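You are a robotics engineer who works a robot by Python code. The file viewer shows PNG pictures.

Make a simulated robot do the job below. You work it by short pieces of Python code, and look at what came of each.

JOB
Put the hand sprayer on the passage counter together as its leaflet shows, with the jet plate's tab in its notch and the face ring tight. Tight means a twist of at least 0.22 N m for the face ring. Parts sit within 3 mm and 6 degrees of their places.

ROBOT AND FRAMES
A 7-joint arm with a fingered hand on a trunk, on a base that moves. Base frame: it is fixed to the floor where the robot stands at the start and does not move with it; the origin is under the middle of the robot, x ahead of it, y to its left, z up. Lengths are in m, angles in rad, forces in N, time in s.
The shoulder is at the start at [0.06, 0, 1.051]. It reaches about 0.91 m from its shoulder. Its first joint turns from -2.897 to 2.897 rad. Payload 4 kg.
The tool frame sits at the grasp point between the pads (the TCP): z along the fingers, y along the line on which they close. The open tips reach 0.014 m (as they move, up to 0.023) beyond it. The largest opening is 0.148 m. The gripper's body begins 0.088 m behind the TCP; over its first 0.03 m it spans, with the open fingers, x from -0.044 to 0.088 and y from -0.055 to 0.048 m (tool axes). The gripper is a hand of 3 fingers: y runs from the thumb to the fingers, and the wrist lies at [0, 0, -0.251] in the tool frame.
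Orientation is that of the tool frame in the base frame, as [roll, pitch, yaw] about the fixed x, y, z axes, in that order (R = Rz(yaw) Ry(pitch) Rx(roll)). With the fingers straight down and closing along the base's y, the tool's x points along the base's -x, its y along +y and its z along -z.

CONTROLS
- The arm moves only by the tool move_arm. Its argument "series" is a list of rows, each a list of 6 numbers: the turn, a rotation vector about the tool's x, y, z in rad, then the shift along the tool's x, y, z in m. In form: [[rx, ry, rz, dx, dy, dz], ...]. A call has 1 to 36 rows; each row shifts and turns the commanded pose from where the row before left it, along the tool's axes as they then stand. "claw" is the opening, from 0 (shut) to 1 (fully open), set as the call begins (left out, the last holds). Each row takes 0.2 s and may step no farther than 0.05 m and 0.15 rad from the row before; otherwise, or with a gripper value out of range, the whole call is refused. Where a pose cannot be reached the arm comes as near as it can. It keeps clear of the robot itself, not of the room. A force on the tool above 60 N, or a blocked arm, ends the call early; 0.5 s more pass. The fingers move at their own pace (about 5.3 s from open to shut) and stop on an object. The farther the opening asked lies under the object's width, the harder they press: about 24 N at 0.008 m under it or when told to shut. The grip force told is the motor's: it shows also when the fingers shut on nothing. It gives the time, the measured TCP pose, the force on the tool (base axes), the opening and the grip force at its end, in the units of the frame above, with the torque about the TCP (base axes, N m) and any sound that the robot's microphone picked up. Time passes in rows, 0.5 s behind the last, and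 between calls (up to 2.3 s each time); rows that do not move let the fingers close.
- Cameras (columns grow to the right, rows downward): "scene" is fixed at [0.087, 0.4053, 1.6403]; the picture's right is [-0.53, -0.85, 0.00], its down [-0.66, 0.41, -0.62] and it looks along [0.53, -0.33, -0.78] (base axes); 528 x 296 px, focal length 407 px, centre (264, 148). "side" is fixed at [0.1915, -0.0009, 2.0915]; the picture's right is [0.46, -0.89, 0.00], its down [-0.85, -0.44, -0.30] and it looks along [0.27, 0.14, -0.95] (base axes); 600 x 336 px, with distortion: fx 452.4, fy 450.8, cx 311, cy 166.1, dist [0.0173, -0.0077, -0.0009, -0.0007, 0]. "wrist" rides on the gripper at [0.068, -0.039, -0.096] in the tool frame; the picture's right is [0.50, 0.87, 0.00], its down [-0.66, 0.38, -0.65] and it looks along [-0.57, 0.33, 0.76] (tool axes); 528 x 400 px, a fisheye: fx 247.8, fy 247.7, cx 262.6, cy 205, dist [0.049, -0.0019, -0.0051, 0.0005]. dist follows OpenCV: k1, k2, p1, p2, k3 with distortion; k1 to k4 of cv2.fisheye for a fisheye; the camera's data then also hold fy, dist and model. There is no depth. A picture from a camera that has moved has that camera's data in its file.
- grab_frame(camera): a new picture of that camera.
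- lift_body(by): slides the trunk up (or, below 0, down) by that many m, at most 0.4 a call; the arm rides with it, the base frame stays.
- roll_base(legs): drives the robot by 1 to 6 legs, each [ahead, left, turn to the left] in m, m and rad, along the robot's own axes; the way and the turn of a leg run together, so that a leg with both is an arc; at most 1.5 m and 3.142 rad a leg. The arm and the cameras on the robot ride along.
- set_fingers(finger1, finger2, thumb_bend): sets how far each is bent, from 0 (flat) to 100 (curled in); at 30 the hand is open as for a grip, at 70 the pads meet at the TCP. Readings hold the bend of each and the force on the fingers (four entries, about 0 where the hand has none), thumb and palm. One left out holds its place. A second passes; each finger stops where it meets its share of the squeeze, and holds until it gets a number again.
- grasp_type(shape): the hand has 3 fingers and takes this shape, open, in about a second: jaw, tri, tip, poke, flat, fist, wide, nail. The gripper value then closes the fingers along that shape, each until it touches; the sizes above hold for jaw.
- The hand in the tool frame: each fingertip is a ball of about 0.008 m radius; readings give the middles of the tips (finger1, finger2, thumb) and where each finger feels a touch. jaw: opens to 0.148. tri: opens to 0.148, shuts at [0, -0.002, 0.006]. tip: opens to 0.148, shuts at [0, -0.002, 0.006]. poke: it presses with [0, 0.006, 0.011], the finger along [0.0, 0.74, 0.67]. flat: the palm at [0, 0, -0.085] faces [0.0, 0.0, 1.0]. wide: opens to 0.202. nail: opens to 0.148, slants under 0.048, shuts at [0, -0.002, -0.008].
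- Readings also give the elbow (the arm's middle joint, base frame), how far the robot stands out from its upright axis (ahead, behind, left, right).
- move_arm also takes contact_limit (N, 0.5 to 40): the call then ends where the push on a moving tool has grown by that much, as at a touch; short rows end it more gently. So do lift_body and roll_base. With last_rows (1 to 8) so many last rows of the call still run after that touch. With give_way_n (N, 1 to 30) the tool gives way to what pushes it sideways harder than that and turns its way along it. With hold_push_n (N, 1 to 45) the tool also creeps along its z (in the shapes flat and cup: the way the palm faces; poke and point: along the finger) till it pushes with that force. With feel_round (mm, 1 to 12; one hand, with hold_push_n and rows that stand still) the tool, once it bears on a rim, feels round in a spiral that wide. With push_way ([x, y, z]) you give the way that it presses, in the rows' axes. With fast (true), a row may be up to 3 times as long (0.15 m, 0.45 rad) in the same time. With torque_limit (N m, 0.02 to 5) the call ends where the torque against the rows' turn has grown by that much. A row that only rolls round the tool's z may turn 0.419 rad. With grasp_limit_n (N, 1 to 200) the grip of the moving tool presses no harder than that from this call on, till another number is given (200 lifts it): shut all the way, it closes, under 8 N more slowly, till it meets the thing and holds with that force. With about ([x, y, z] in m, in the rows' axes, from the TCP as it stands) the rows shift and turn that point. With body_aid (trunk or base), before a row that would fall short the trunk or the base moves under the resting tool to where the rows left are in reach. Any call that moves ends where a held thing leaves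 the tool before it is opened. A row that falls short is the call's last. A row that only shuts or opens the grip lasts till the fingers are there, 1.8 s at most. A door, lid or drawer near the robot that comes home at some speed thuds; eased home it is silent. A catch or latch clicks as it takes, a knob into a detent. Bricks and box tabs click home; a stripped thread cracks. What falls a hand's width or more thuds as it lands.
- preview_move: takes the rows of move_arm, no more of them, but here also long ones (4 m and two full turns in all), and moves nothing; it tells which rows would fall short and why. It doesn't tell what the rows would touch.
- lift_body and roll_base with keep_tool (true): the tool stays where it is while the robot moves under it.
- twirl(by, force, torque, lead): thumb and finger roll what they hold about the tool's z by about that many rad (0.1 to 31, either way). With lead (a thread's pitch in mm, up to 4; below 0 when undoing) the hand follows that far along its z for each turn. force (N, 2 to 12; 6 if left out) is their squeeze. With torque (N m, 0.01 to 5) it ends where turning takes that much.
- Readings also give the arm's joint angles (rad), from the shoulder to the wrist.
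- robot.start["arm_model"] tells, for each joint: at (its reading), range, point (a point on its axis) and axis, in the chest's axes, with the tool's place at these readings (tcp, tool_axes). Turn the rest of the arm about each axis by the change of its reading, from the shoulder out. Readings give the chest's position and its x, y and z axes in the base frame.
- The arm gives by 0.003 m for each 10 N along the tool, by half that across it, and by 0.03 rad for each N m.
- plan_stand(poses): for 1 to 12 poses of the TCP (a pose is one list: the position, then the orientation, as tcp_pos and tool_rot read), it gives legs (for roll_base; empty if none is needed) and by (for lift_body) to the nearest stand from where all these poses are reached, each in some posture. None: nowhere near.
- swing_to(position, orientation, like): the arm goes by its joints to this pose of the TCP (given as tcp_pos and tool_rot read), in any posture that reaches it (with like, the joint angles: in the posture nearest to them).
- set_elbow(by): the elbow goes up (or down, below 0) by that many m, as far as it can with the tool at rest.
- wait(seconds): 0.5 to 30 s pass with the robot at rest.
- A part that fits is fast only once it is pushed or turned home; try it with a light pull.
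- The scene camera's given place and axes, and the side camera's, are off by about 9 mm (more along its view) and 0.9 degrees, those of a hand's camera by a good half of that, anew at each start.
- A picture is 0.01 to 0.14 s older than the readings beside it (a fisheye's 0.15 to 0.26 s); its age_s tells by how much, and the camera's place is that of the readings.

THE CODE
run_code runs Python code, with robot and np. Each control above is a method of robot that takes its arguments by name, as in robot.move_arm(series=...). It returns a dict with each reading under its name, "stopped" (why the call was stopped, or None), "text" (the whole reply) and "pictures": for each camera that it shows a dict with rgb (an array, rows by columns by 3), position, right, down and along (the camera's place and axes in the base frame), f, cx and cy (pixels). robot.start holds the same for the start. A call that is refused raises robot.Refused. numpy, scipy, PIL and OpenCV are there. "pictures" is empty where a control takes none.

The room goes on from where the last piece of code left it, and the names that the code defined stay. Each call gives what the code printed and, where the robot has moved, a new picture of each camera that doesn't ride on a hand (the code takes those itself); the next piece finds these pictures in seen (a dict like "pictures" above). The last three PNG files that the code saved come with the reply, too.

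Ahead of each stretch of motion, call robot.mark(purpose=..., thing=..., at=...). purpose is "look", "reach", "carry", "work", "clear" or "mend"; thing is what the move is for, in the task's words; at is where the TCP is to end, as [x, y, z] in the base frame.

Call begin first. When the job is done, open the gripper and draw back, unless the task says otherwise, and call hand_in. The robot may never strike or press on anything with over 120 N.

Request:
begin()

```text
The code runs in /workdir/runs/start0.
clock: 0.0
tcp_pos: [0.3777, -0.1166, 1.1295]
tool_rot: [-3.142, 0.001, -3.141]
contact_force: [0.6, -0.5, 0.2]
moment: [0.01, 0.0, -0.01]
finger_gap: 0.1478
finger_force: 0.1
shape: jaw
bend: [30.0, 30.0, 30.0]
finger forces: [0.0, 0.1, 0.0, 0.0, 0.0, 0.1]
fingertips: [[0.0723, 0.041, 0.0056], [-0.0711, 0.0412, 0.0057], [0.0005, -0.0812, 0.0059]]
joint angles: [-0.023, -0.072, -0.349, 1.78, -0.024, 1.429, -1.892]
elbow: [0.0677, -0.0086, 1.3914]
trunk travel left (down, up): [-0.486, 0.104]
robot x, y, heading: [-0.0025, 0.0006, 0.001]
stands out: [0.461, 0.285, 0.341, 0.261]
chest position: [0.0004, -0.0001, 1.0509]
chest axes: [[1.0, 0.0, 0.0], [0.0, 1.0, 0.0], [0.0, 0.0, 1.0]]
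at 0 s; pictures: scene, side
```

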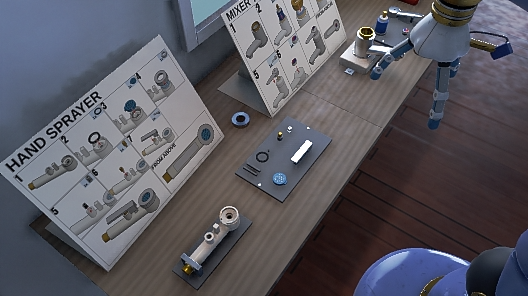

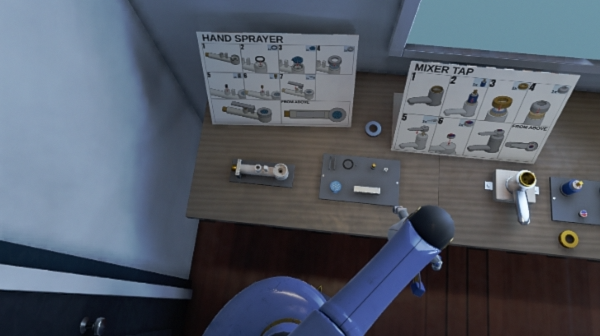

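```python
from PIL import Image
import cv2, json
print(robot.start.keys())
for k,v in robot.start.items():
    if k not in('pictures','text'): print(k, v)
P=robot.start['pictures']
for c,p in P.items():
    print(c,{k:(v if k!='rgb' else v.shape) for k,v in p.items()})
def save(p,name,box=None,s=3):
    im=p['rgb'] if isinstance(p,dict) else p
    if box: im=im[box[1]:box[3],box[0]:box[2]]
    im=cv2.resize(np.asarray(im),None,fx=s,fy=s,interpolation=cv2.INTER_CUBIC)
    Image.fromarray(im).save(name)
save(P['scene'],'a.png',(0,20,240,280),5)
save(P['side'],'b.png',(190,20,410,215),6)
w=robot.grab_frame(camera='wrist')
print(w.keys())
print({k:(v if k!='rgb' else v.shape) for k,v in w['pictures']['wrist'].items()})
save(w['pictures']['wrist'],'c.png',None,2)
```

```text
dict_keys(['stopped', 'text', 'clock', 'tcp_pos', 'tool_rot', 'contact_force', 'moment', 'finger_gap', 'finger_force', 'shape', 'bend', 'finger forces', 'fingertips', 'joint angles', 'elbow', 'trunk travel left (down, up)', 'robot x, y, heading', 'stands out', 'chest position', 'chest axes', 'pictures', 'arm_model'])
stopped None
clock 0.0
tcp_pos [0.3777, -0.1166, 1.1295]
tool_rot [-3.142, 0.001, -3.141]
contact_force [0.6, -0.5, 0.2]
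moment [0.01, 0.0, -0.01]
finger_gap 0.1478
finger_force 0.1
shape jaw
bend [30.0, 30.0, 30.0]
finger forces [0.0, 0.1, 0.0, 0.0, 0.0, 0.1]
fingertips [[0.0723, 0.041, 0.0056], [-0.0711, 0.0412, 0.0057], [0.0005, -0.0812, 0.0059]]
joint angles [-0.023, -0.072, -0.349, 1.78, -0.024, 1.429, -1.892]
elbow [0.0677, -0.0086, 1.3914]
trunk travel left (down, up) [-0.486, 0.104]
robot x, y, heading [-0.0025, 0.0006, 0.001]
stands out [0.461, 0.285, 0.341, 0.261]
chest position [0.0004, -0.0001, 1.0509]
chest axes [[1.0, 0.0, 0.0], [0.0, 1.0, 0.0], [0.0, 0.0, 1.0]]
arm_model {'at': [-0.02304, -0.07243, -0.34854, 1.77954, -0.02496, 1.43012, -1.89211], 'range': [[-2.86234, 2.86234], [-1.46608, 2.05949], [-2.56563, 2.56563], [0.03491, 2.56563], [-2.86234, 2.86234], [-2.00713, 2.00713], [-3.00197, 3.00197]], 'point': [[0.06, 0.0, -0.1617], [0.06, 0.0, 0.0002], [0.0527, -0.0002, 0.1009], [0.0702, -0.0123, 0.3384], [0.172, -0.0471, 0.36], [0.3786, -0.1159, 0.3292], [0.3786, -0.1159, 0.2592]], 'axis': [[0.0, 0.0, -1.0], [-0.023, 0.9997, 0.0], [-0.0723, -0.0017, 0.9974], [0.3189, 0.9475, 0.0247], [0.9395, -0.3126, -0.1403], [0.3157, 0.9489, 0.0], [0.0, 0.0, -1.0]], 'slides': [False, False, False, False, False, False, False], 'tcp': [0.3786, -0.1159, 0.0785], 'tool_axes': [[-1.0, -0.0001, 0.0], [-0.0001, 1.0, 0.0], [0.0, 0.0, -1.0]]}
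scene {'position': array([0.087 , 0.4053, 1.6403]), 'right': array([-0.5289, -0.8487,  0.    ]), 'down': array([-0.6648,  0.4142, -0.6217]), 'along': array([ 0.5276, -0.3288, -0.7833]), 'f': 406.6, 'cx': 264.0, 'cy': 148.0, 'age_s': 0.112, 'rgb': (296, 528, 3)}
wrist {'position': array([ 0.3104, -0.1554,  1.2246]), 'right': array([-4.998e-01,  8.662e-01,  8.000e-04]), 'down': array([0.655 , 0.3773, 0.6547]), 'along': array([ 0.5667,  0.3278, -0.7559]), 'f': 247.8, 'cx': 262.6, 'cy': 205.0, 'fy': 247.7, 'dist': array([ 0.049 , -0.0019, -0.0051,  0.0005]), 'model': 'fisheye', 'age_s': 0.218, 'rgb': (400, 528, 3)}
side {'position': array([ 1.9150e-01, -9.0000e-04,  2.0915e+00]), 'right': array([ 0.4594, -0.8883,  0.    ]), 'down': array([-0.8473, -0.4381, -0.3003]), 'along': array([ 0.2668,  0.138 , -0.9538]), 'f': 452.4, 'cx': 311.0, 'cy': 166.1, 'fy': 450.8, 'dist': array([ 0.0173, -0.0077, -0.0009, -0.0007,  0.    ]), 'model': 'radial', 'age_s': 0.129, 'rgb': (336, 600, 3)}
dict_keys(['stopped', 'text', 'taken', 'pictures'])
{'position': array([ 0.3104, -0.1554,  1.2246]), 'right': array([-4.998e-01,  8.662e-01,  8.000e-04]), 'down': array([0.655 , 0.3773, 0.6547]), 'along': array([ 0.5667,  0.3278, -0.7559]), 'f': 247.8, 'cx': 262.6, 'cy': 205.0, 'fy': 247.7, 'dist': array([ 0.049 , -0.0019, -0.0051,  0.0005]), 'model': 'fisheye', 'age_s': 0.218, 'rgb': (400, 528, 3)}
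at 0 s; pictures: a.png, b.png, c.png
```

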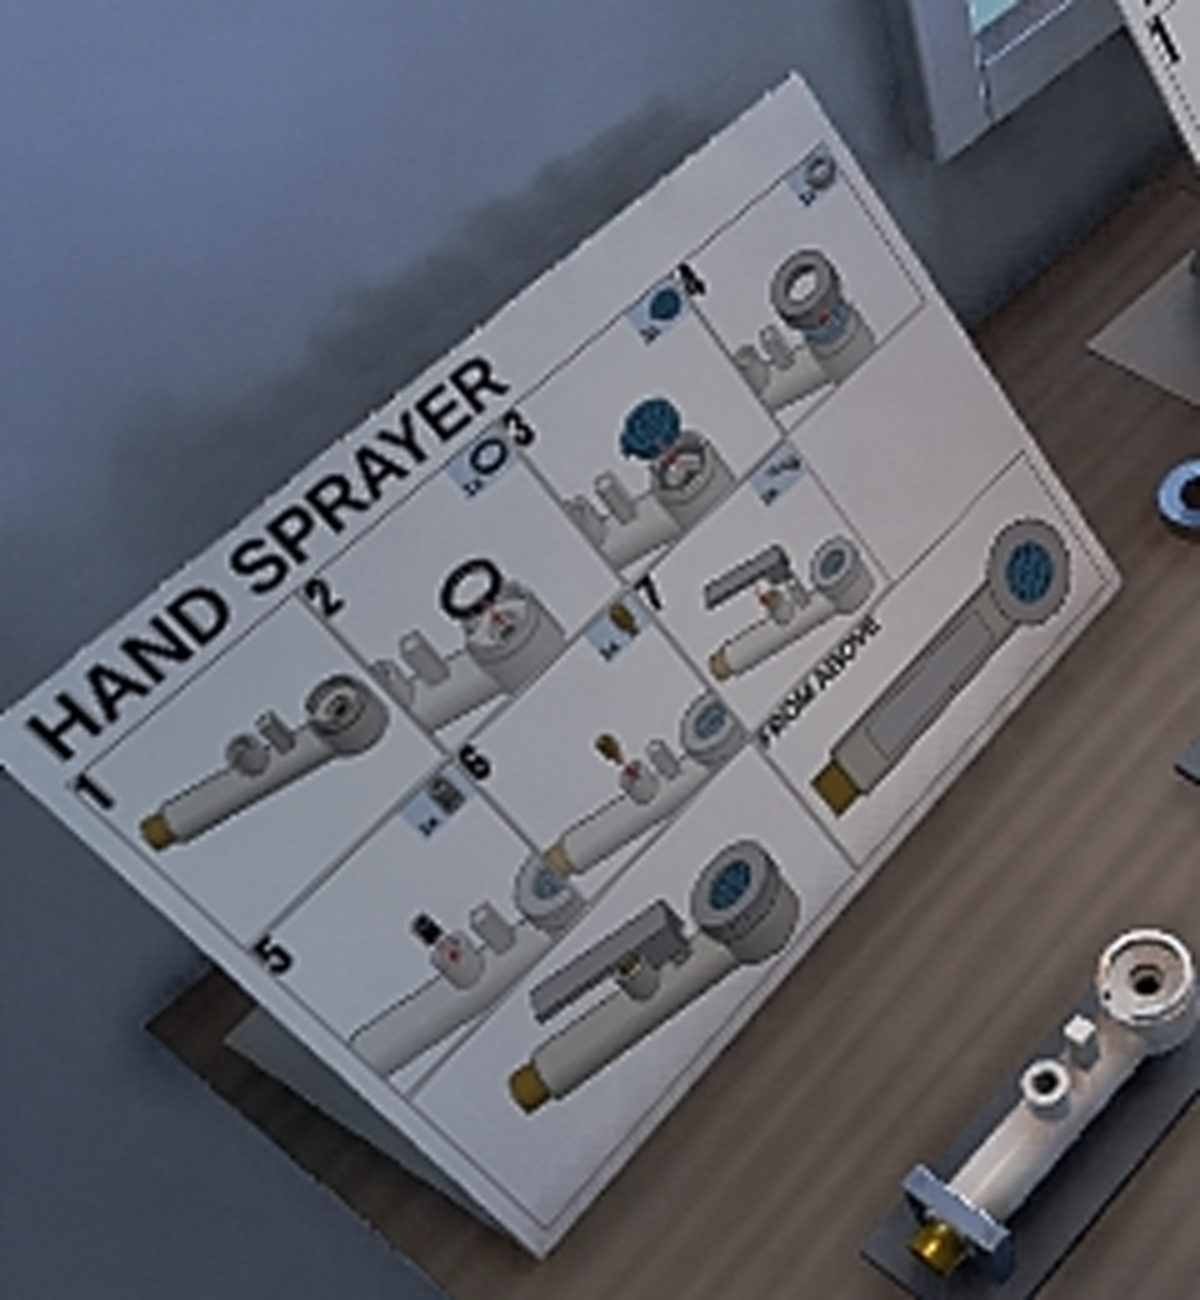

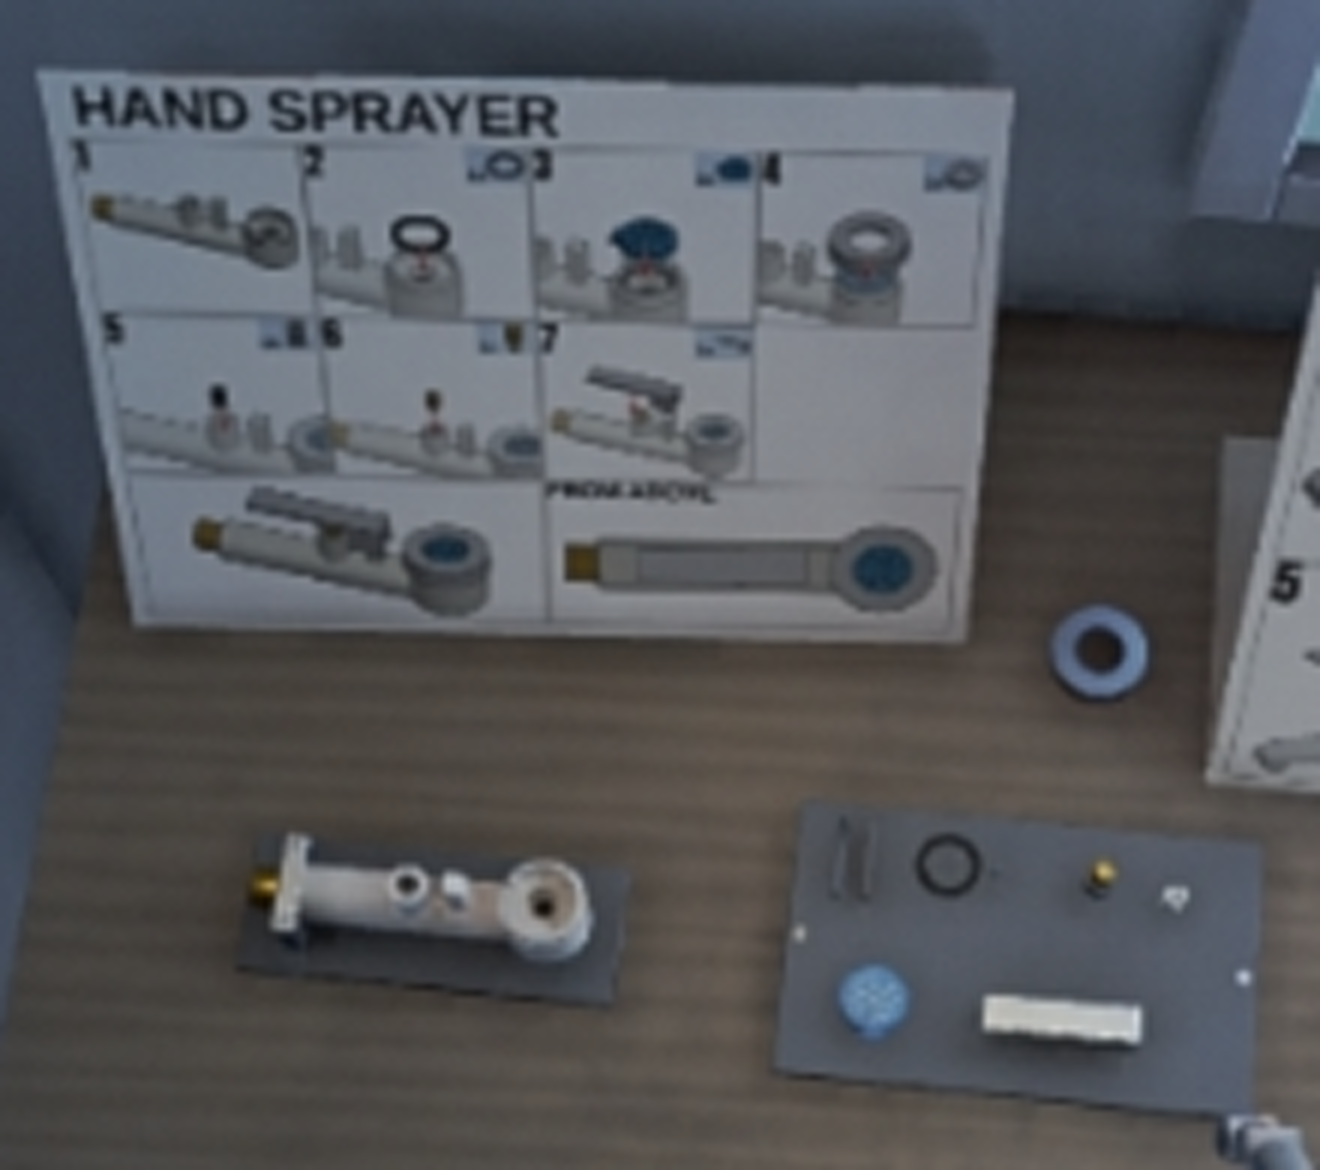

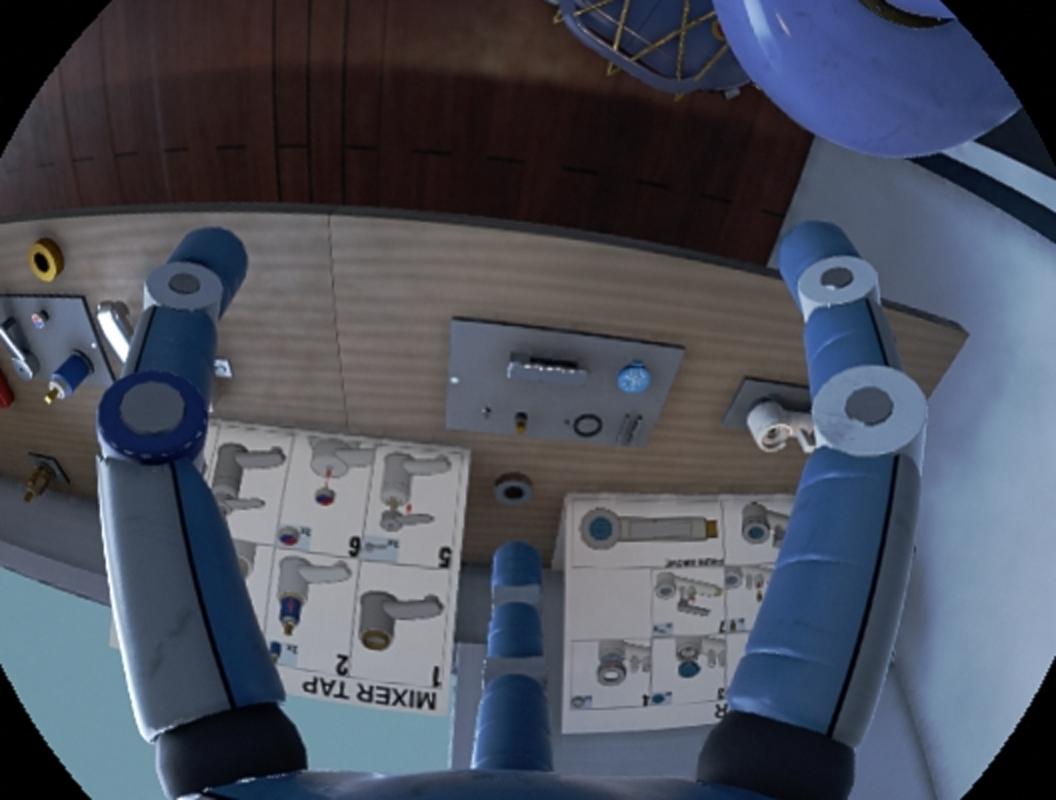

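```python
def grab(cam,n=8):
    ims=[]
    for i in range(n):
        p=robot.grab_frame(camera=cam)['pictures'][cam]
        ims.append(p['rgb'].astype(np.float32))
    p=dict(p); p['stack_std']=np.std(ims,0).mean(); p['rgb']=np.clip(np.mean(ims,0)+.5,0,255).astype(np.uint8)
    return p
S0=grab('scene',12); D0=grab('side',12); W0=grab('wrist',12)
print(S0['stack_std'],D0['stack_std'],W0['stack_std'])
def save(p,name,box=None,s=3,gain=1.0,grid=None,gamma=1.0):
    im=p['rgb'] if isinstance(p,dict) else p
    if box is None: box=(0,0,im.shape[1],im.shape[0])
    box=[int(b) for b in box]
    im=im[max(box[1],0):box[3],max(box[0],0):box[2]]
    im=cv2.resize(np.asarray(im),None,fx=s,fy=s,interpolation=cv2.INTER_CUBIC)
    im=np.clip(255*(im.astype(np.float32)*gain/255)**gamma,0,255).astype(np.uint8)
    if grid:
        for x in range((box[0]//grid+1)*grid,box[2],grid):
            X=int((x-box[0]+.5)*s); cv2.line(im,(X,0),(X,10),(255,255,0),1); cv2.putText(im,str(x),(X-12,22),0,.4,(255,255,0),1)
            for y in range((box[1]//grid+1)*grid,box[3],grid):
                Y=int((y-box[1]+.5)*s); cv2.circle(im,(X,Y),1,(255,255,0),-1)
        for y in range((box[1]//grid+1)*grid,box[3],grid):
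            Y=int((y-box[1]+.5)*s); cv2.line(im,(0,Y),(10,Y),(255,255,0),1); cv2.putText(im,str(y),(12,Y+4),0,.4,(255,255,0),1)
    Image.fromarray(im).save(name)
save(S0,'a.png',(220,100,340,210),10,1.2,10)
save(S0,'b.png',(160,190,270,296),10,1.1,10)
save(W0,'c.png',(210,145,420,265),6,1.1,10)
print(robot.grab_frame(camera='side')['text'])
```

```text
0.75811803 0.71670747 3.7398126
taken
at 0 s; pictures: a.png, b.png, c.png
```

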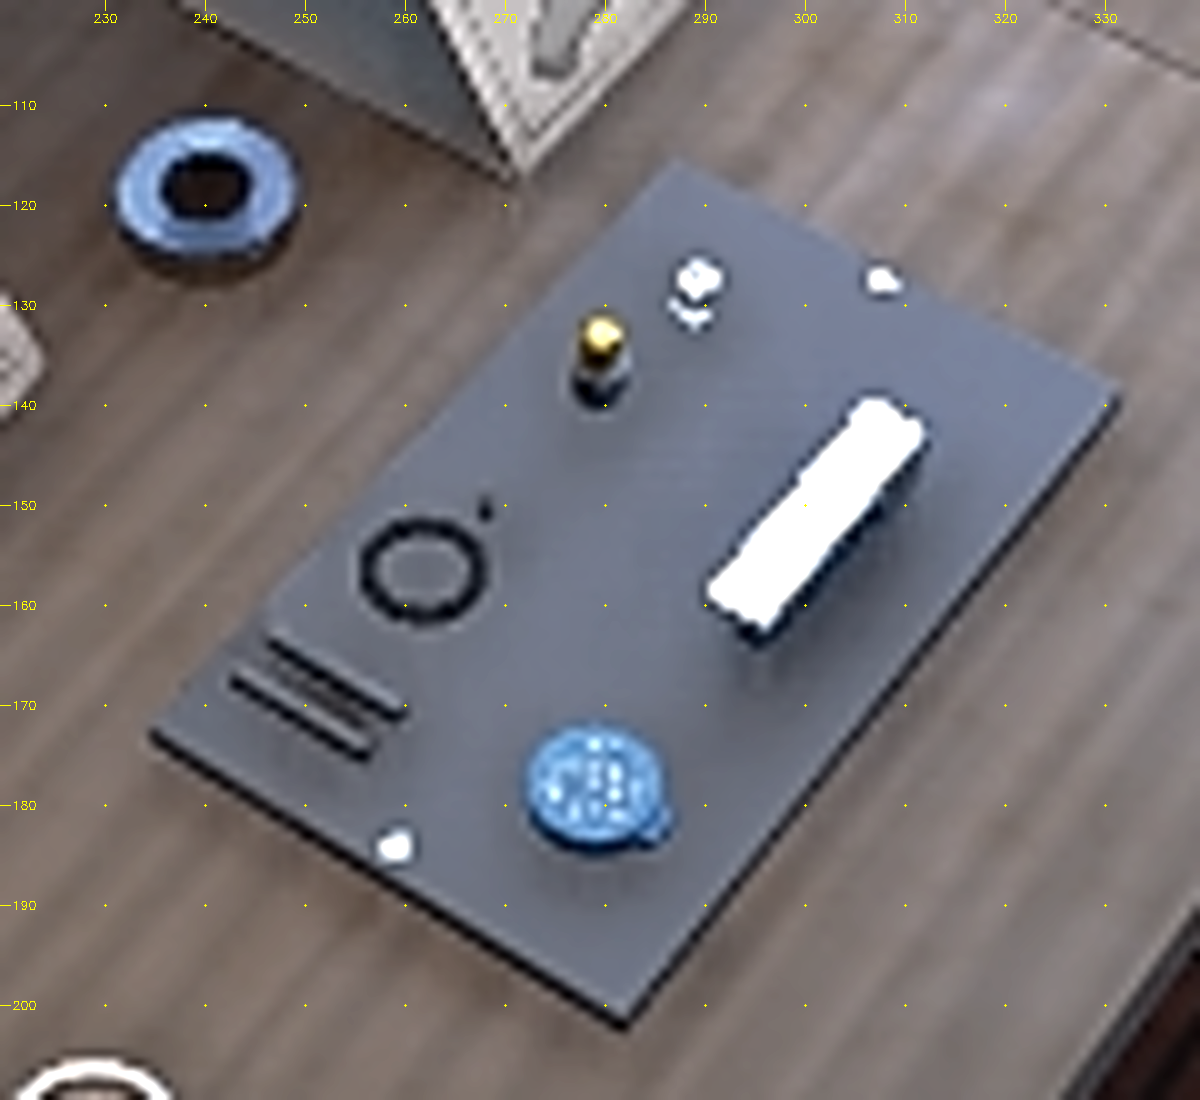

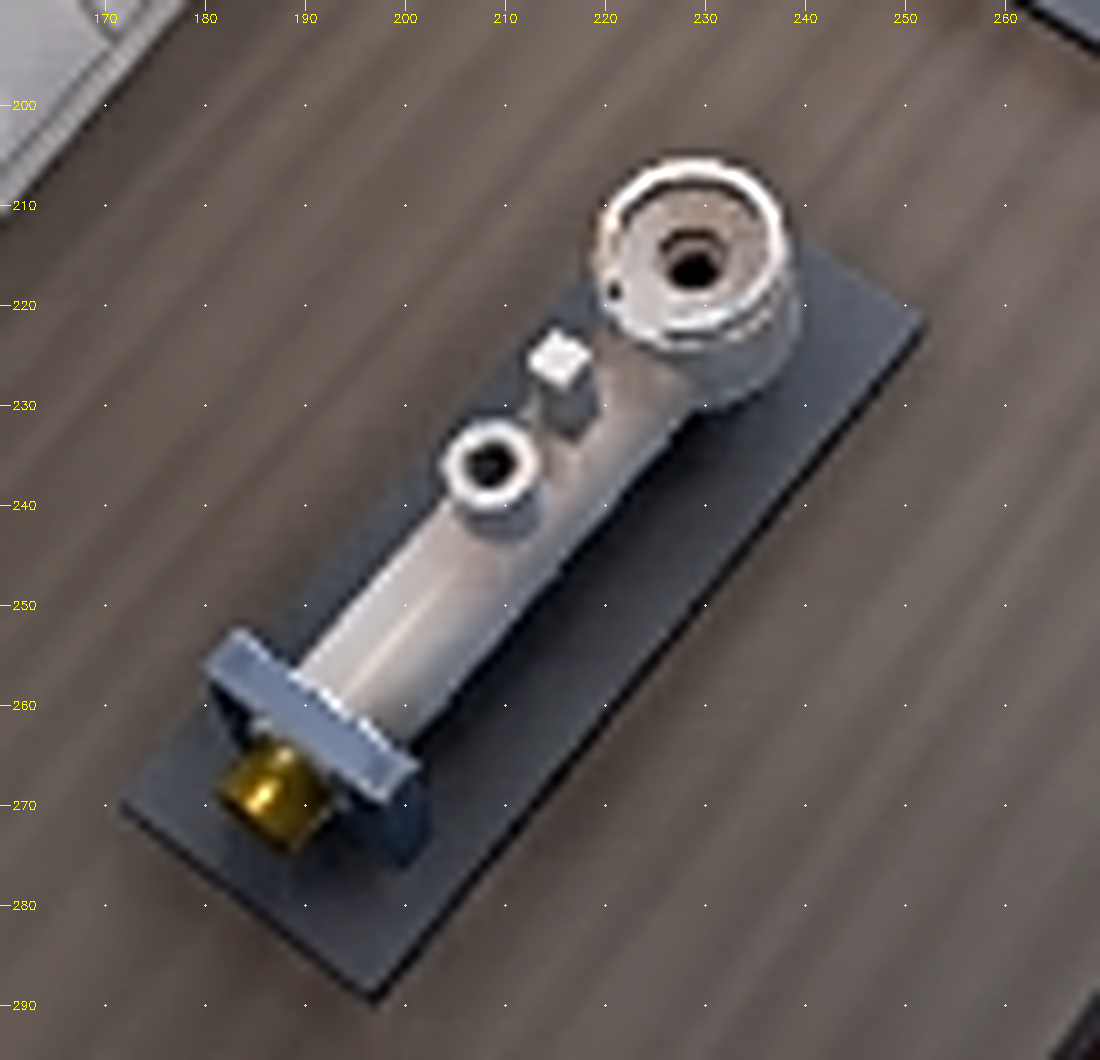

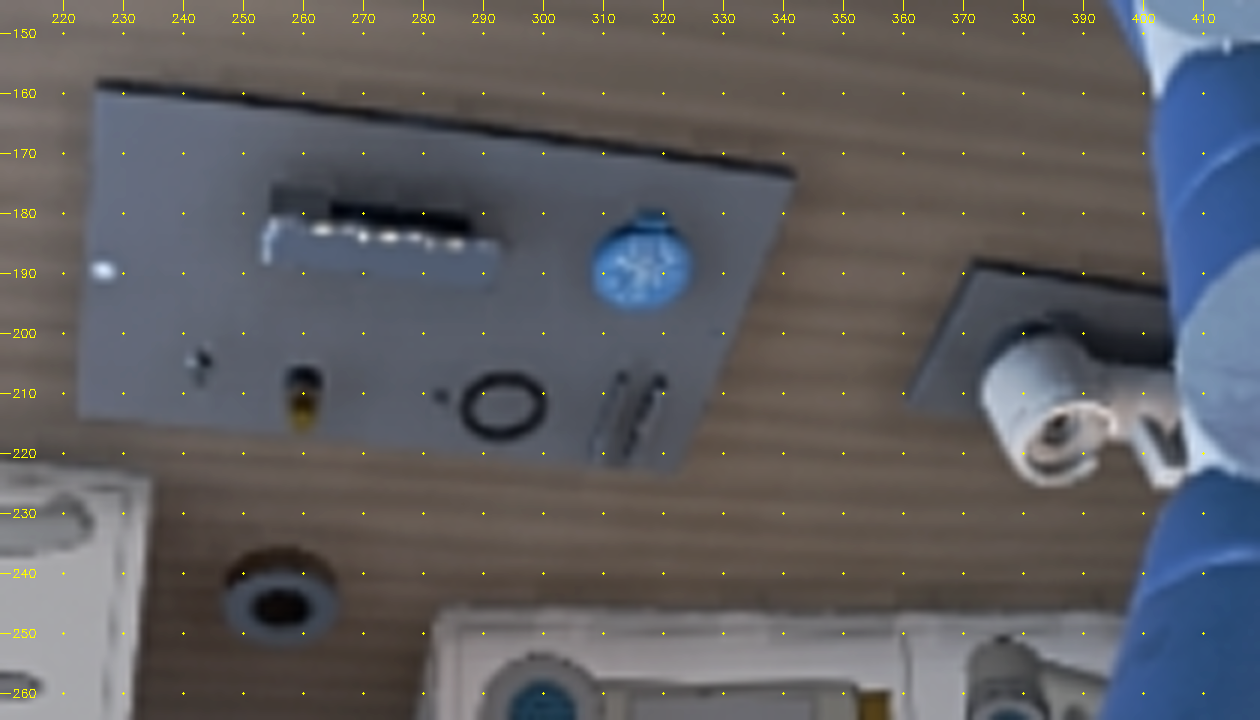

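```python
from scipy.spatial.transform import Rotation as Rot
from scipy.optimize import least_squares
def camR(p): return np.array([p['right'],p['down'],p['along']],float).T
def ray(p,uv):
    u,v=uv; fy=p.get('fy',p['f'])
    x=(u-p['cx'])/p['f']; y=(v-p['cy'])/fy
    m=p.get('model')
    if m=='fisheye':
        td=np.hypot(x,y); t=td; k=p['dist']
        for i in range(20): t=td/(1+k[0]*t**2+k[1]*t**4+k[2]*t**6+k[3]*t**8)
        d=np.array([np.sin(t)*x/max(td,1e-9),np.sin(t)*y/max(td,1e-9),np.cos(t)])
    elif m=='radial':
        K=np.array([[p['f'],0,p['cx']],[0,fy,p['cy']],[0,0,1]])
        q=cv2.undistortPoints(np.array([[[u,v]]],float),K,np.array(p['dist']))[0,0]
        d=np.array([q[0],q[1],1])
    else: d=np.array([x,y,1])
    d=camR(p)@d
    return np.array(p['position'],float),d/np.linalg.norm(d)
def proj(p,X):
    X=np.asarray(X,float); one=X.ndim==1; X=np.atleast_2d(X)
    c=(X-p['position'])@camR(p); fy=p.get('fy',p['f']); m=p.get('model')
    if m=='fisheye':
        r=np.hypot(c[:,0],c[:,1]); t=np.arctan2(r,c[:,2]); k=p['dist']
        td=t*(1+k[0]*t**2+k[1]*t**4+k[2]*t**6+k[3]*t**8)
        x=td*c[:,0]/np.maximum(r,1e-12); y=td*c[:,1]/np.maximum(r,1e-12)
    else:
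        x=c[:,0]/c[:,2]; y=c[:,1]/c[:,2]
        if m=='radial':
            k1,k2,p1,p2,k3=p['dist']; r2=x*x+y*y; g=1+k1*r2+k2*r2**2+k3*r2**3
            x,y=x*g+2*p1*x*y+p2*(r2+2*x*x), y*g+p1*(r2+2*y*y)+2*p2*x*y
    o=np.stack([p['f']*x+p['cx'],fy*y+p['cy']],1)
    return o[0] if one else o
def onz(p,uv,z):
    o,d=ray(p,uv); return o+d*(z-o[2])/d[2]
def tri(obs):
    A=np.zeros((3,3)); b=np.zeros(3)
    for p,uv in obs:
        o,d=ray(p,uv); M=np.eye(3)-np.outer(d,d); A+=M; b+=M@o
    X=np.linalg.solve(A,b)
    return X,[np.round(proj(p,X)-uv,1) for p,uv in obs]
np.set_printoptions(precision=4,suppress=True,linewidth=150)
save(D0,'a.png',(310,110,410,215),11,1.4,10)
save(D0,'b.png',(180,120,310,230),9,1.4,10)
save(W0,'c.png',(275,235,430,375),7,1.3,10)
```

```text
at 0 s; pictures: a.png, b.png, c.png
```

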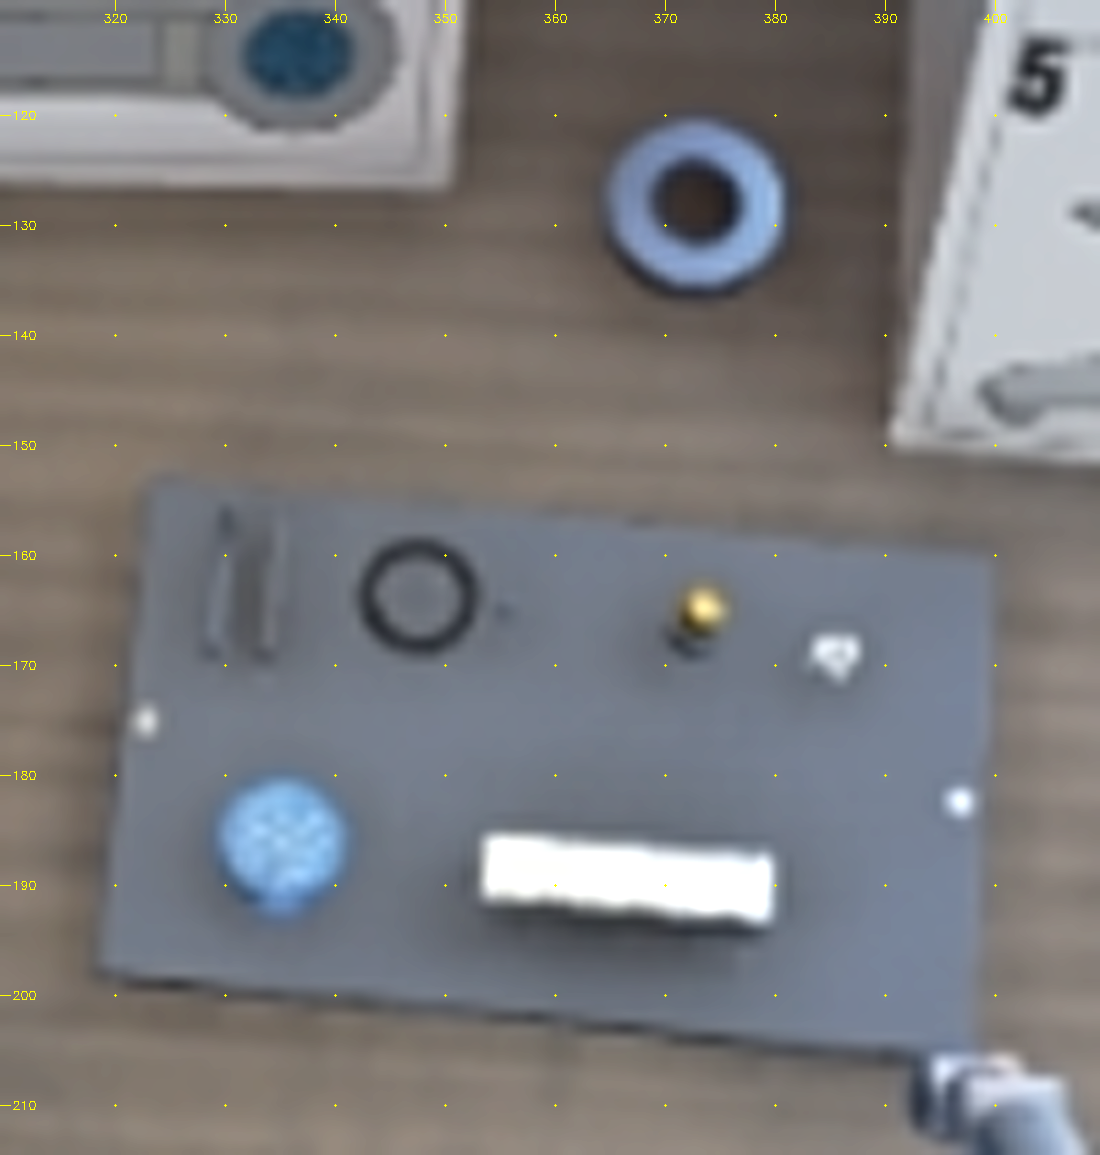

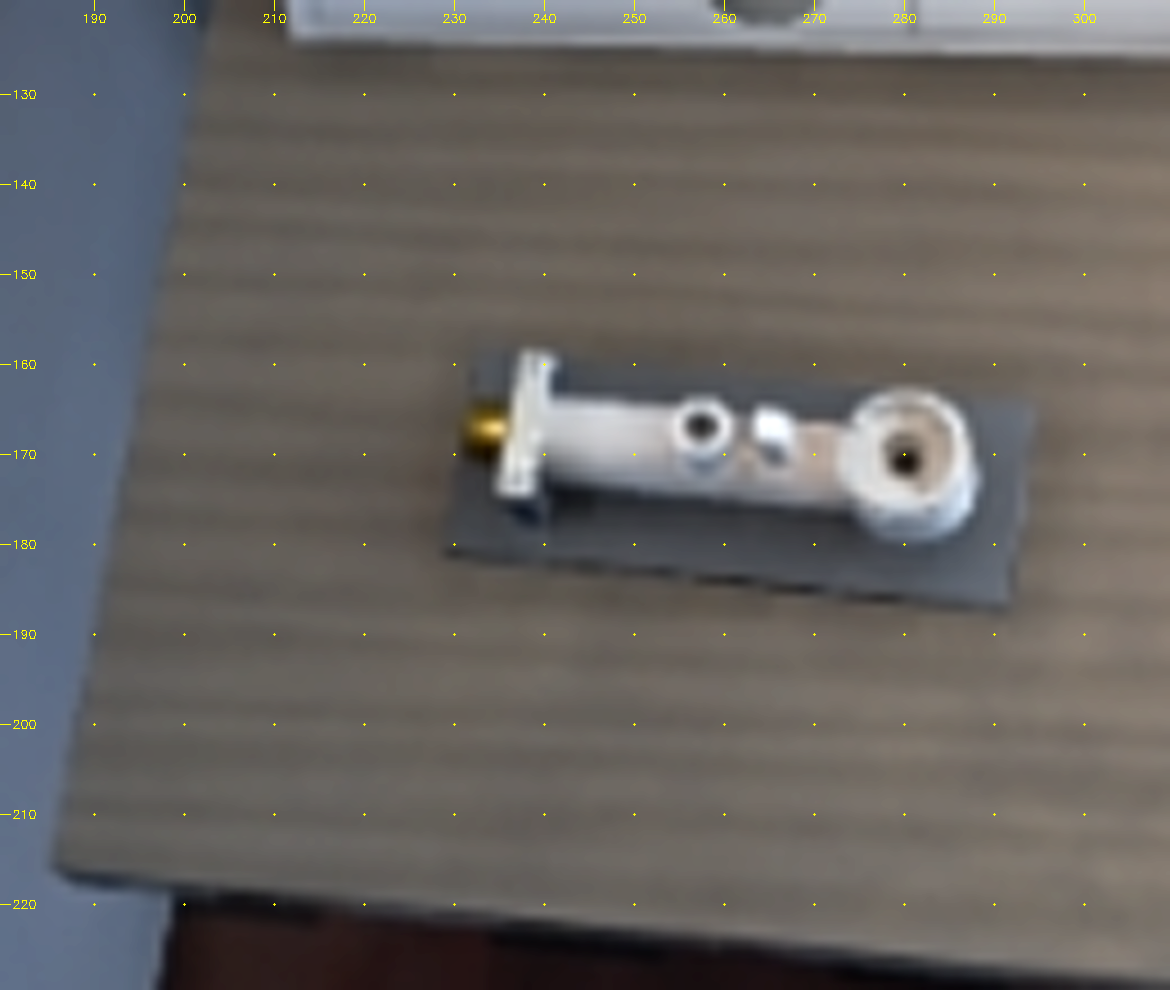

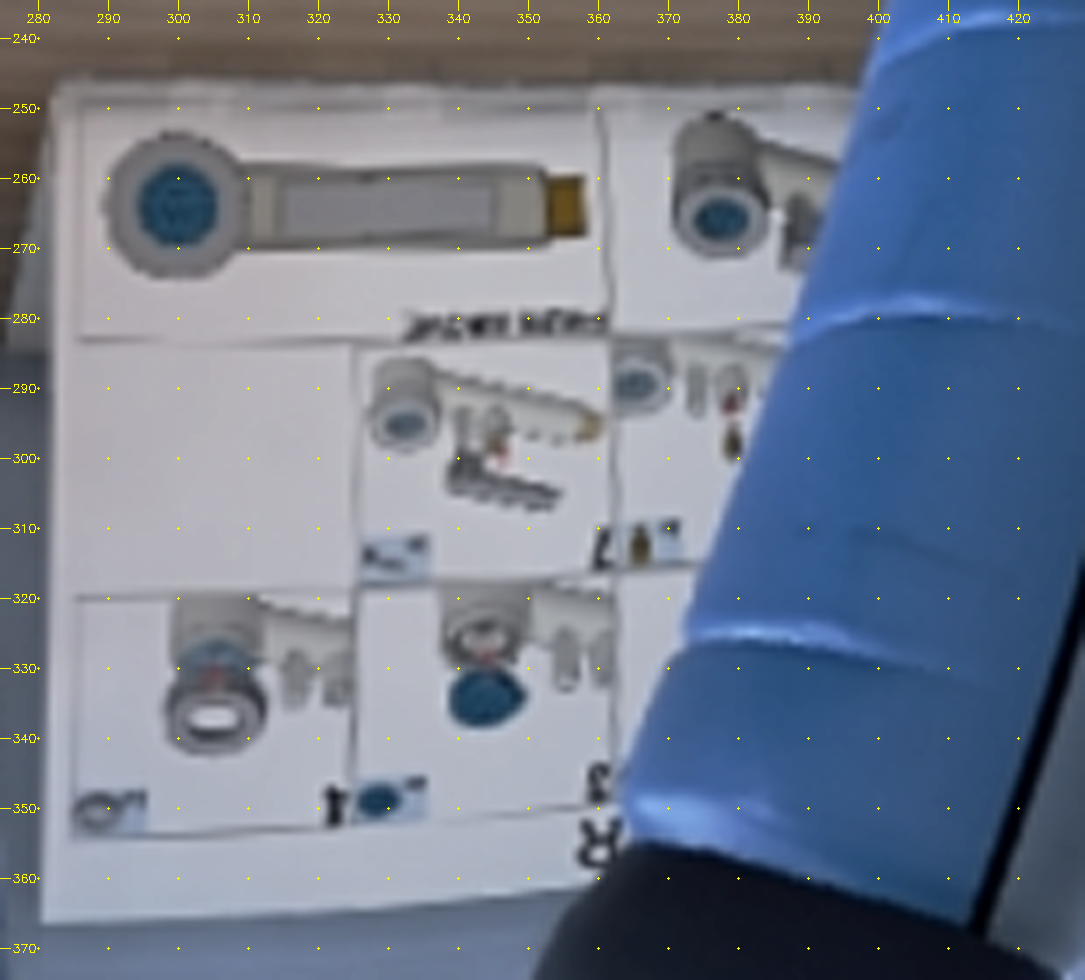

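```python
obs={
'screwR':dict(S=(307.6,127.4),D=(396.8,182.3),W=(226.7,189.5)),
'screwL':dict(S=(259.0,184.1),D=(322.8,175.0),W=(329,200)),
'oring':dict(S=(261.8,156.6),D=(347.6,163.8),W=(293.3,212.1)),
'jet':dict(S=(279.0,177.9),D=(335.2,185.6),W=(316.5,189.3)),
'ring':dict(S=(240.1,118.1),D=(372.9,128.0),W=(256.4,245.7)),
'plung':dict(S=(279.6,132.8),D=(373.6,164.7),W=(260,214.5)),
'tFR':dict(S=(331.4,138.4),D=(398.6,205.3),W=(225.3,159.3)),
'tFL':dict(S=(281.9,201.3),D=(318.5,197.4),W=(342,174)),
'tBL':dict(S=(234.6,172.4),D=(323,153.2),W=(322,223.5)),
'tBR':dict(S=(287,115.3),D=(400,159.8),W=(222.2,213.8)),
'head':dict(S=(228.6,214.0),D=(280.4,169.4),W=(386.3,218.5)),
'bFR':dict(S=(251.7,220.9),D=(291.7,186.5),W=(371.6,188.7)),
'lfBR':dict(S=(224,135.3),D=(350.6,126.6),W=(282,246.5)),
'mxBL':dict(S=(271.6,117.4),D=(390.6,150.2),W=(234.7,224.3)),
'valve':dict(S=(208.6,235.9),D=(257.5,166.8)),
'post':dict(S=(215.4,225.3),D=(265.1,166.8)),
'bFL':dict(S=(196.8,289),D=(228.7,180.5)),
'spring':dict(S=(289.4,127.2),D=(385.6,169),W=(242.8,206)),
'lev1':dict(S=(290,158.8),D=(353.6,185.2),W=(291.5,192.3)),
'lev2':dict(S=(295.7,162.4),D=(353.3,191.2),W=(293,185.3)),
'lev3':dict(S=(312.2,142.3),D=(379.7,193.5),W=(254.3,181.5)),
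'lev4':dict(S=(306.4,138.8),D=(379.9,187.1),W=(253.5,188.7)),
'lfTR':dict(S=(159,34),D=(358.6,34.7),W=(280.5,366.3)),
'lfTL':dict(S=(-3,166),D=(196,31.5)),
'lfBL':dict(S=(108,271),D=(211.6,124)),
'mxTL':dict(S=(220,14),D=(411,58.5),W=(222.5,357)),
}
def adj(p,d):
    q=dict(p); R=Rot.from_rotvec(d[3:6]).as_matrix()@camR(p)
    q['position']=p['position']+d[:3]; q['right'],q['down'],q['along']=R.T; return q
C0=dict(S=S0,D=D0,W=W0); names=list(obs)
X0=np.array([tri([(C0[c],uv) for c,uv in obs[n].items()])[0] for n in names])
def res(x):
    C={c:adj(C0[c],x[6*i:6*i+6]) for i,c in enumerate('SDW')}
    X=x[18:].reshape(-1,3); r=[]
    for n,Xi in zip(names,X):
        for c,uv in obs[n].items(): r+=list((proj(C[c],Xi)-uv)/0.4)
    for i,s in enumerate((1,1,.55)):
        r+=list(x[6*i:6*i+3]/(.006*s))+list(x[6*i+3:6*i+6]/(.01*s))
    return np.array(r)
sol=least_squares(res,np.r_[np.zeros(18),X0.ravel()],loss='soft_l1')
print(sol.x[:18].reshape(3,6), sol.cost)
PT=dict(zip(names,sol.x[18:].reshape(-1,3)))
CA={c:adj(C0[c],sol.x[6*i:6*i+6]) for i,c in enumerate('SDW')}
for n,x0 in zip(names,X0): print(n,PT[n],x0,[np.round(proj(CA[c],PT[n])-uv,1) for c,uv in obs[n].items()])
# rectified leaflet
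def rect(cam,A,B,Cc,Dd,name,W=1400,H=1000):
    u,v=np.meshgrid(np.linspace(0,1,W),np.linspace(0,1,H))
    X=(A*(1-u[...,None])+B*u[...,None])*(1-v[...,None])+(Dd*(1-u[...,None])+Cc*u[...,None])*v[...,None]
    uv=proj(cam,X.reshape(-1,3)).reshape(H,W,2).astype(np.float32)
    im=cv2.remap(cam['rgb'],uv[...,0],uv[...,1],cv2.INTER_CUBIC)
    Image.fromarray(np.clip(im*1.5,0,255).astype(np.uint8)).save(name)
rect(CA['S'],PT['lfTL'],PT['lfTR'],PT['lfBR'],PT['lfBL'],'a.png')
```

```text
[[-0.0008 -0.0001 -0.002   0.0016  0.0125 -0.0119]
 [-0.0048 -0.0018  0.0005 -0.0043  0.0024  0.0033]
 [ 0.0015  0.0006  0.0004  0.0002  0.0002  0.0003]] 16.9666085058069
screwR [ 0.6057 -0.0673  0.8334] [ 0.6165 -0.0643  0.8315] [array([0. , 0.1]), array([ 0.1, -0. ]), array([0.1, 0. ])]
screwL [0.5269 0.1321 0.8297] [0.5357 0.136  0.8292] [array([0. , 0.3]), array([0.1, 0.2]), array([-0.1,  0.4])]
oring [0.591  0.0836 0.8317] [0.601  0.0877 0.8301] [array([ 0., -0.]), array([ 0. , -0.1]), array([ 0., -0.])]
jet [0.5129 0.0854 0.8377] [0.5216 0.0892 0.8375] [array([-0.1, -0.1]), array([-0. ,  0.2]), array([-0.,  0.])]
ring [0.725  0.0663 0.8366] [0.738  0.0707 0.8334] [array([0.1, 0.2]), array([-0.1, -0. ]), array([-0.2,  0.1])]
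plung [0.6158 0.0147 0.8534] [0.6268 0.0184 0.8513] [array([0. , 0.2]), array([-0.,  0.]), array([-0.1,  0.1])]
tFR [ 0.5459 -0.099   0.8299] [ 0.5556 -0.0965  0.8293] [array([-0.1, -0.1]), array([-0.4,  0.2]), array([-0.2,  0. ])]
tFL [0.461  0.1122 0.8289] [0.4691 0.1158 0.8296] [array([-0.2, -0. ]), array([0. , 0.5]), array([-0. ,  0.1])]
tBL [0.5879 0.163  0.8296] [0.5975 0.1675 0.8283] [array([ 0. , -0.2]), array([-0.1, -0.2]), array([ 0.1, -0.3])]
tBR [ 0.6727 -0.0476  0.8312] [ 0.6852 -0.0444  0.8277] [array([-0.2, -0.3]), array([0.1, 0.2]), array([ 0.1, -0.1])]
head [0.4741 0.2409 0.8769] [0.4818 0.245  0.8771] [array([-0.1, -0.4]), array([-0.2, -0.1]), array([ 0.1, -0.4])]
bFR [0.4554 0.1961 0.8271] [0.4631 0.1998 0.8278] [array([0. , 0.3]), array([0.1, 0.1]), array([-0.1,  0.3])]
lfBR [0.7026 0.1279 0.829 ] [0.7145 0.1328 0.8263] [array([ 0.1, -0.1]), array([ 0.1, -0.3]), array([ 0.2, -0.2])]
mxBL [ 0.6885 -0.0097  0.8303] [ 0.7011 -0.0061  0.8269] [array([ 0.1, -0.3]), array([-0.1, -0.3]), array([ 0.1, -0.3])]
valve [0.4506 0.3004 0.8788] [0.4576 0.3041 0.8926] [array([-0., -0.]), array([0., 0.])]
post [0.4584 0.2792 0.8897] [0.4652 0.2831 0.9035] [array([0.1, 0. ]), array([-0. , -0.1])]
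bFL [0.3869 0.3667 0.8262] [0.3942 0.3694 0.842 ] [array([-0.1, -0. ]), array([0. , 0.1])]
spring [ 0.624  -0.0218  0.8409] [ 0.6351 -0.0186  0.8397] [array([0., 1.]), array([0.1, 0.2]), array([-0.2,  0.5])]
lev1 [0.5354 0.0386 0.8529] [0.5443 0.0423 0.8524] [array([0.1, 0.2]), array([ 0.2, -0.2]), array([0.1, 0. ])]
lev2 [0.5205 0.0323 0.8515] [0.5289 0.0357 0.8514] [array([0.1, 0. ]), array([ 0.2, -0.6]), array([ 0.2, -0.1])]
lev3 [ 0.547  -0.036   0.8551] [ 0.5564 -0.033   0.854 ] [array([ 0.1, -0.1]), array([-0.1, -0.4]), array([ 0. , -0.2])]
lev4 [ 0.5627 -0.0294  0.8557] [ 0.5727 -0.0262  0.8544] [array([-0. ,  0.1]), array([-0. ,  0.1]), array([-0.1,  0.2])]
lfTR [0.8339 0.1956 1.0864] [0.8464 0.2015 1.087 ] [array([0.3, 0. ]), array([-0.4, -0.3]), array([-0.1, -0. ])]
lfTL [0.6477 0.5648 1.0884] [0.6579 0.5711 1.0916] [array([-0.1, -0. ]), array([0.1, 0.1])]
lfBL [0.5161 0.5025 0.8275] [0.5238 0.5057 0.8378] [array([0.1, 0. ]), array([-0. , -0.2])]
mxTL [0.832  0.0468 1.0844] [0.8462 0.0514 1.0846] [array([-0.5, -0.1]), array([0.1, 0.7]), array([-0. ,  0.1])]
at 0 s; pictures: a.png
```

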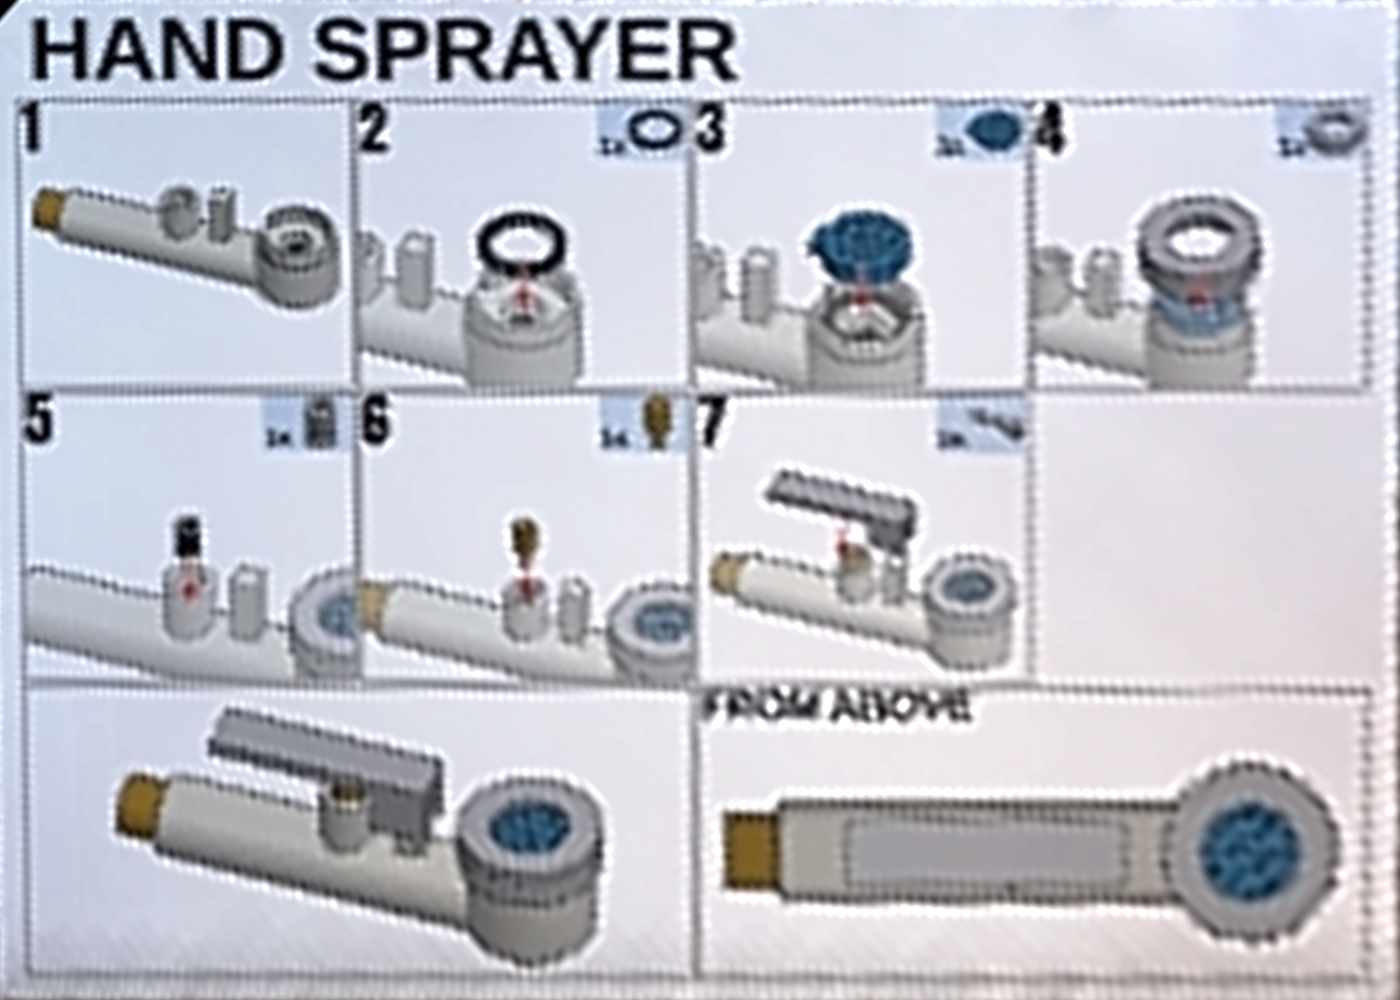

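```python
e1=onz(CA['D'],(185.5,217),0.826); e2=onz(CA['D'],(560,256),0.828); e3=onz(CA['D'],(300,226.5),0.827)
print(e1,e2,e3)
d=(e2-e1)[:2]; d/=np.linalg.norm(d); n=np.array([-d[1],d[0]]); print(n,np.degrees(np.arctan2(n[1],n[0])),n@e1[:2])
def Rdown(yaw):  # yaw: turn (deg, CCW from above) from the start orientation
    return Rot.from_euler('z',yaw,degrees=True).as_matrix()@np.diag([-1.,1,-1])
def pose(p,yaw): return list(map(float,p))+list(map(float,Rot.from_matrix(Rdown(yaw)).as_euler('xyz')))
poses=[pose([.591,.084,.84],0),pose([.513,.085,.84],0),pose([.725,.066,.835],-28),pose([.725,.066,.93],-28),pose([.474,.241,.88],-98),pose([.474,.241,.88],0),pose([.624,-.022,.84],0),pose([.45,.30,.9],0)]
print(robot.plan_stand(poses=poses))
save(S0,'a.png',(340,0,528,150),7,1.2,10)
save(D0,'b.png',(180,180,480,336),4,1.4,20)
save(W0,'c.png',(240,0,528,130),4,1.4,20)
```

```text
[0.2385 0.4202 0.826 ] [ 0.6226 -0.5514  0.828 ] [0.3639 0.1208 0.827 ]
[0.93   0.3676] 21.56757989240303 0.37631791416398236
{'stopped': None, 'text': 'legs: [[0.15, 0.0, 0.0]]\nby: 0.1', 'legs': [[0.15, 0.0, 0.0]], 'by': 0.1, 'pictures': {}}
at 0 s; pictures: scene, side, a.png, b.png, c.png
```

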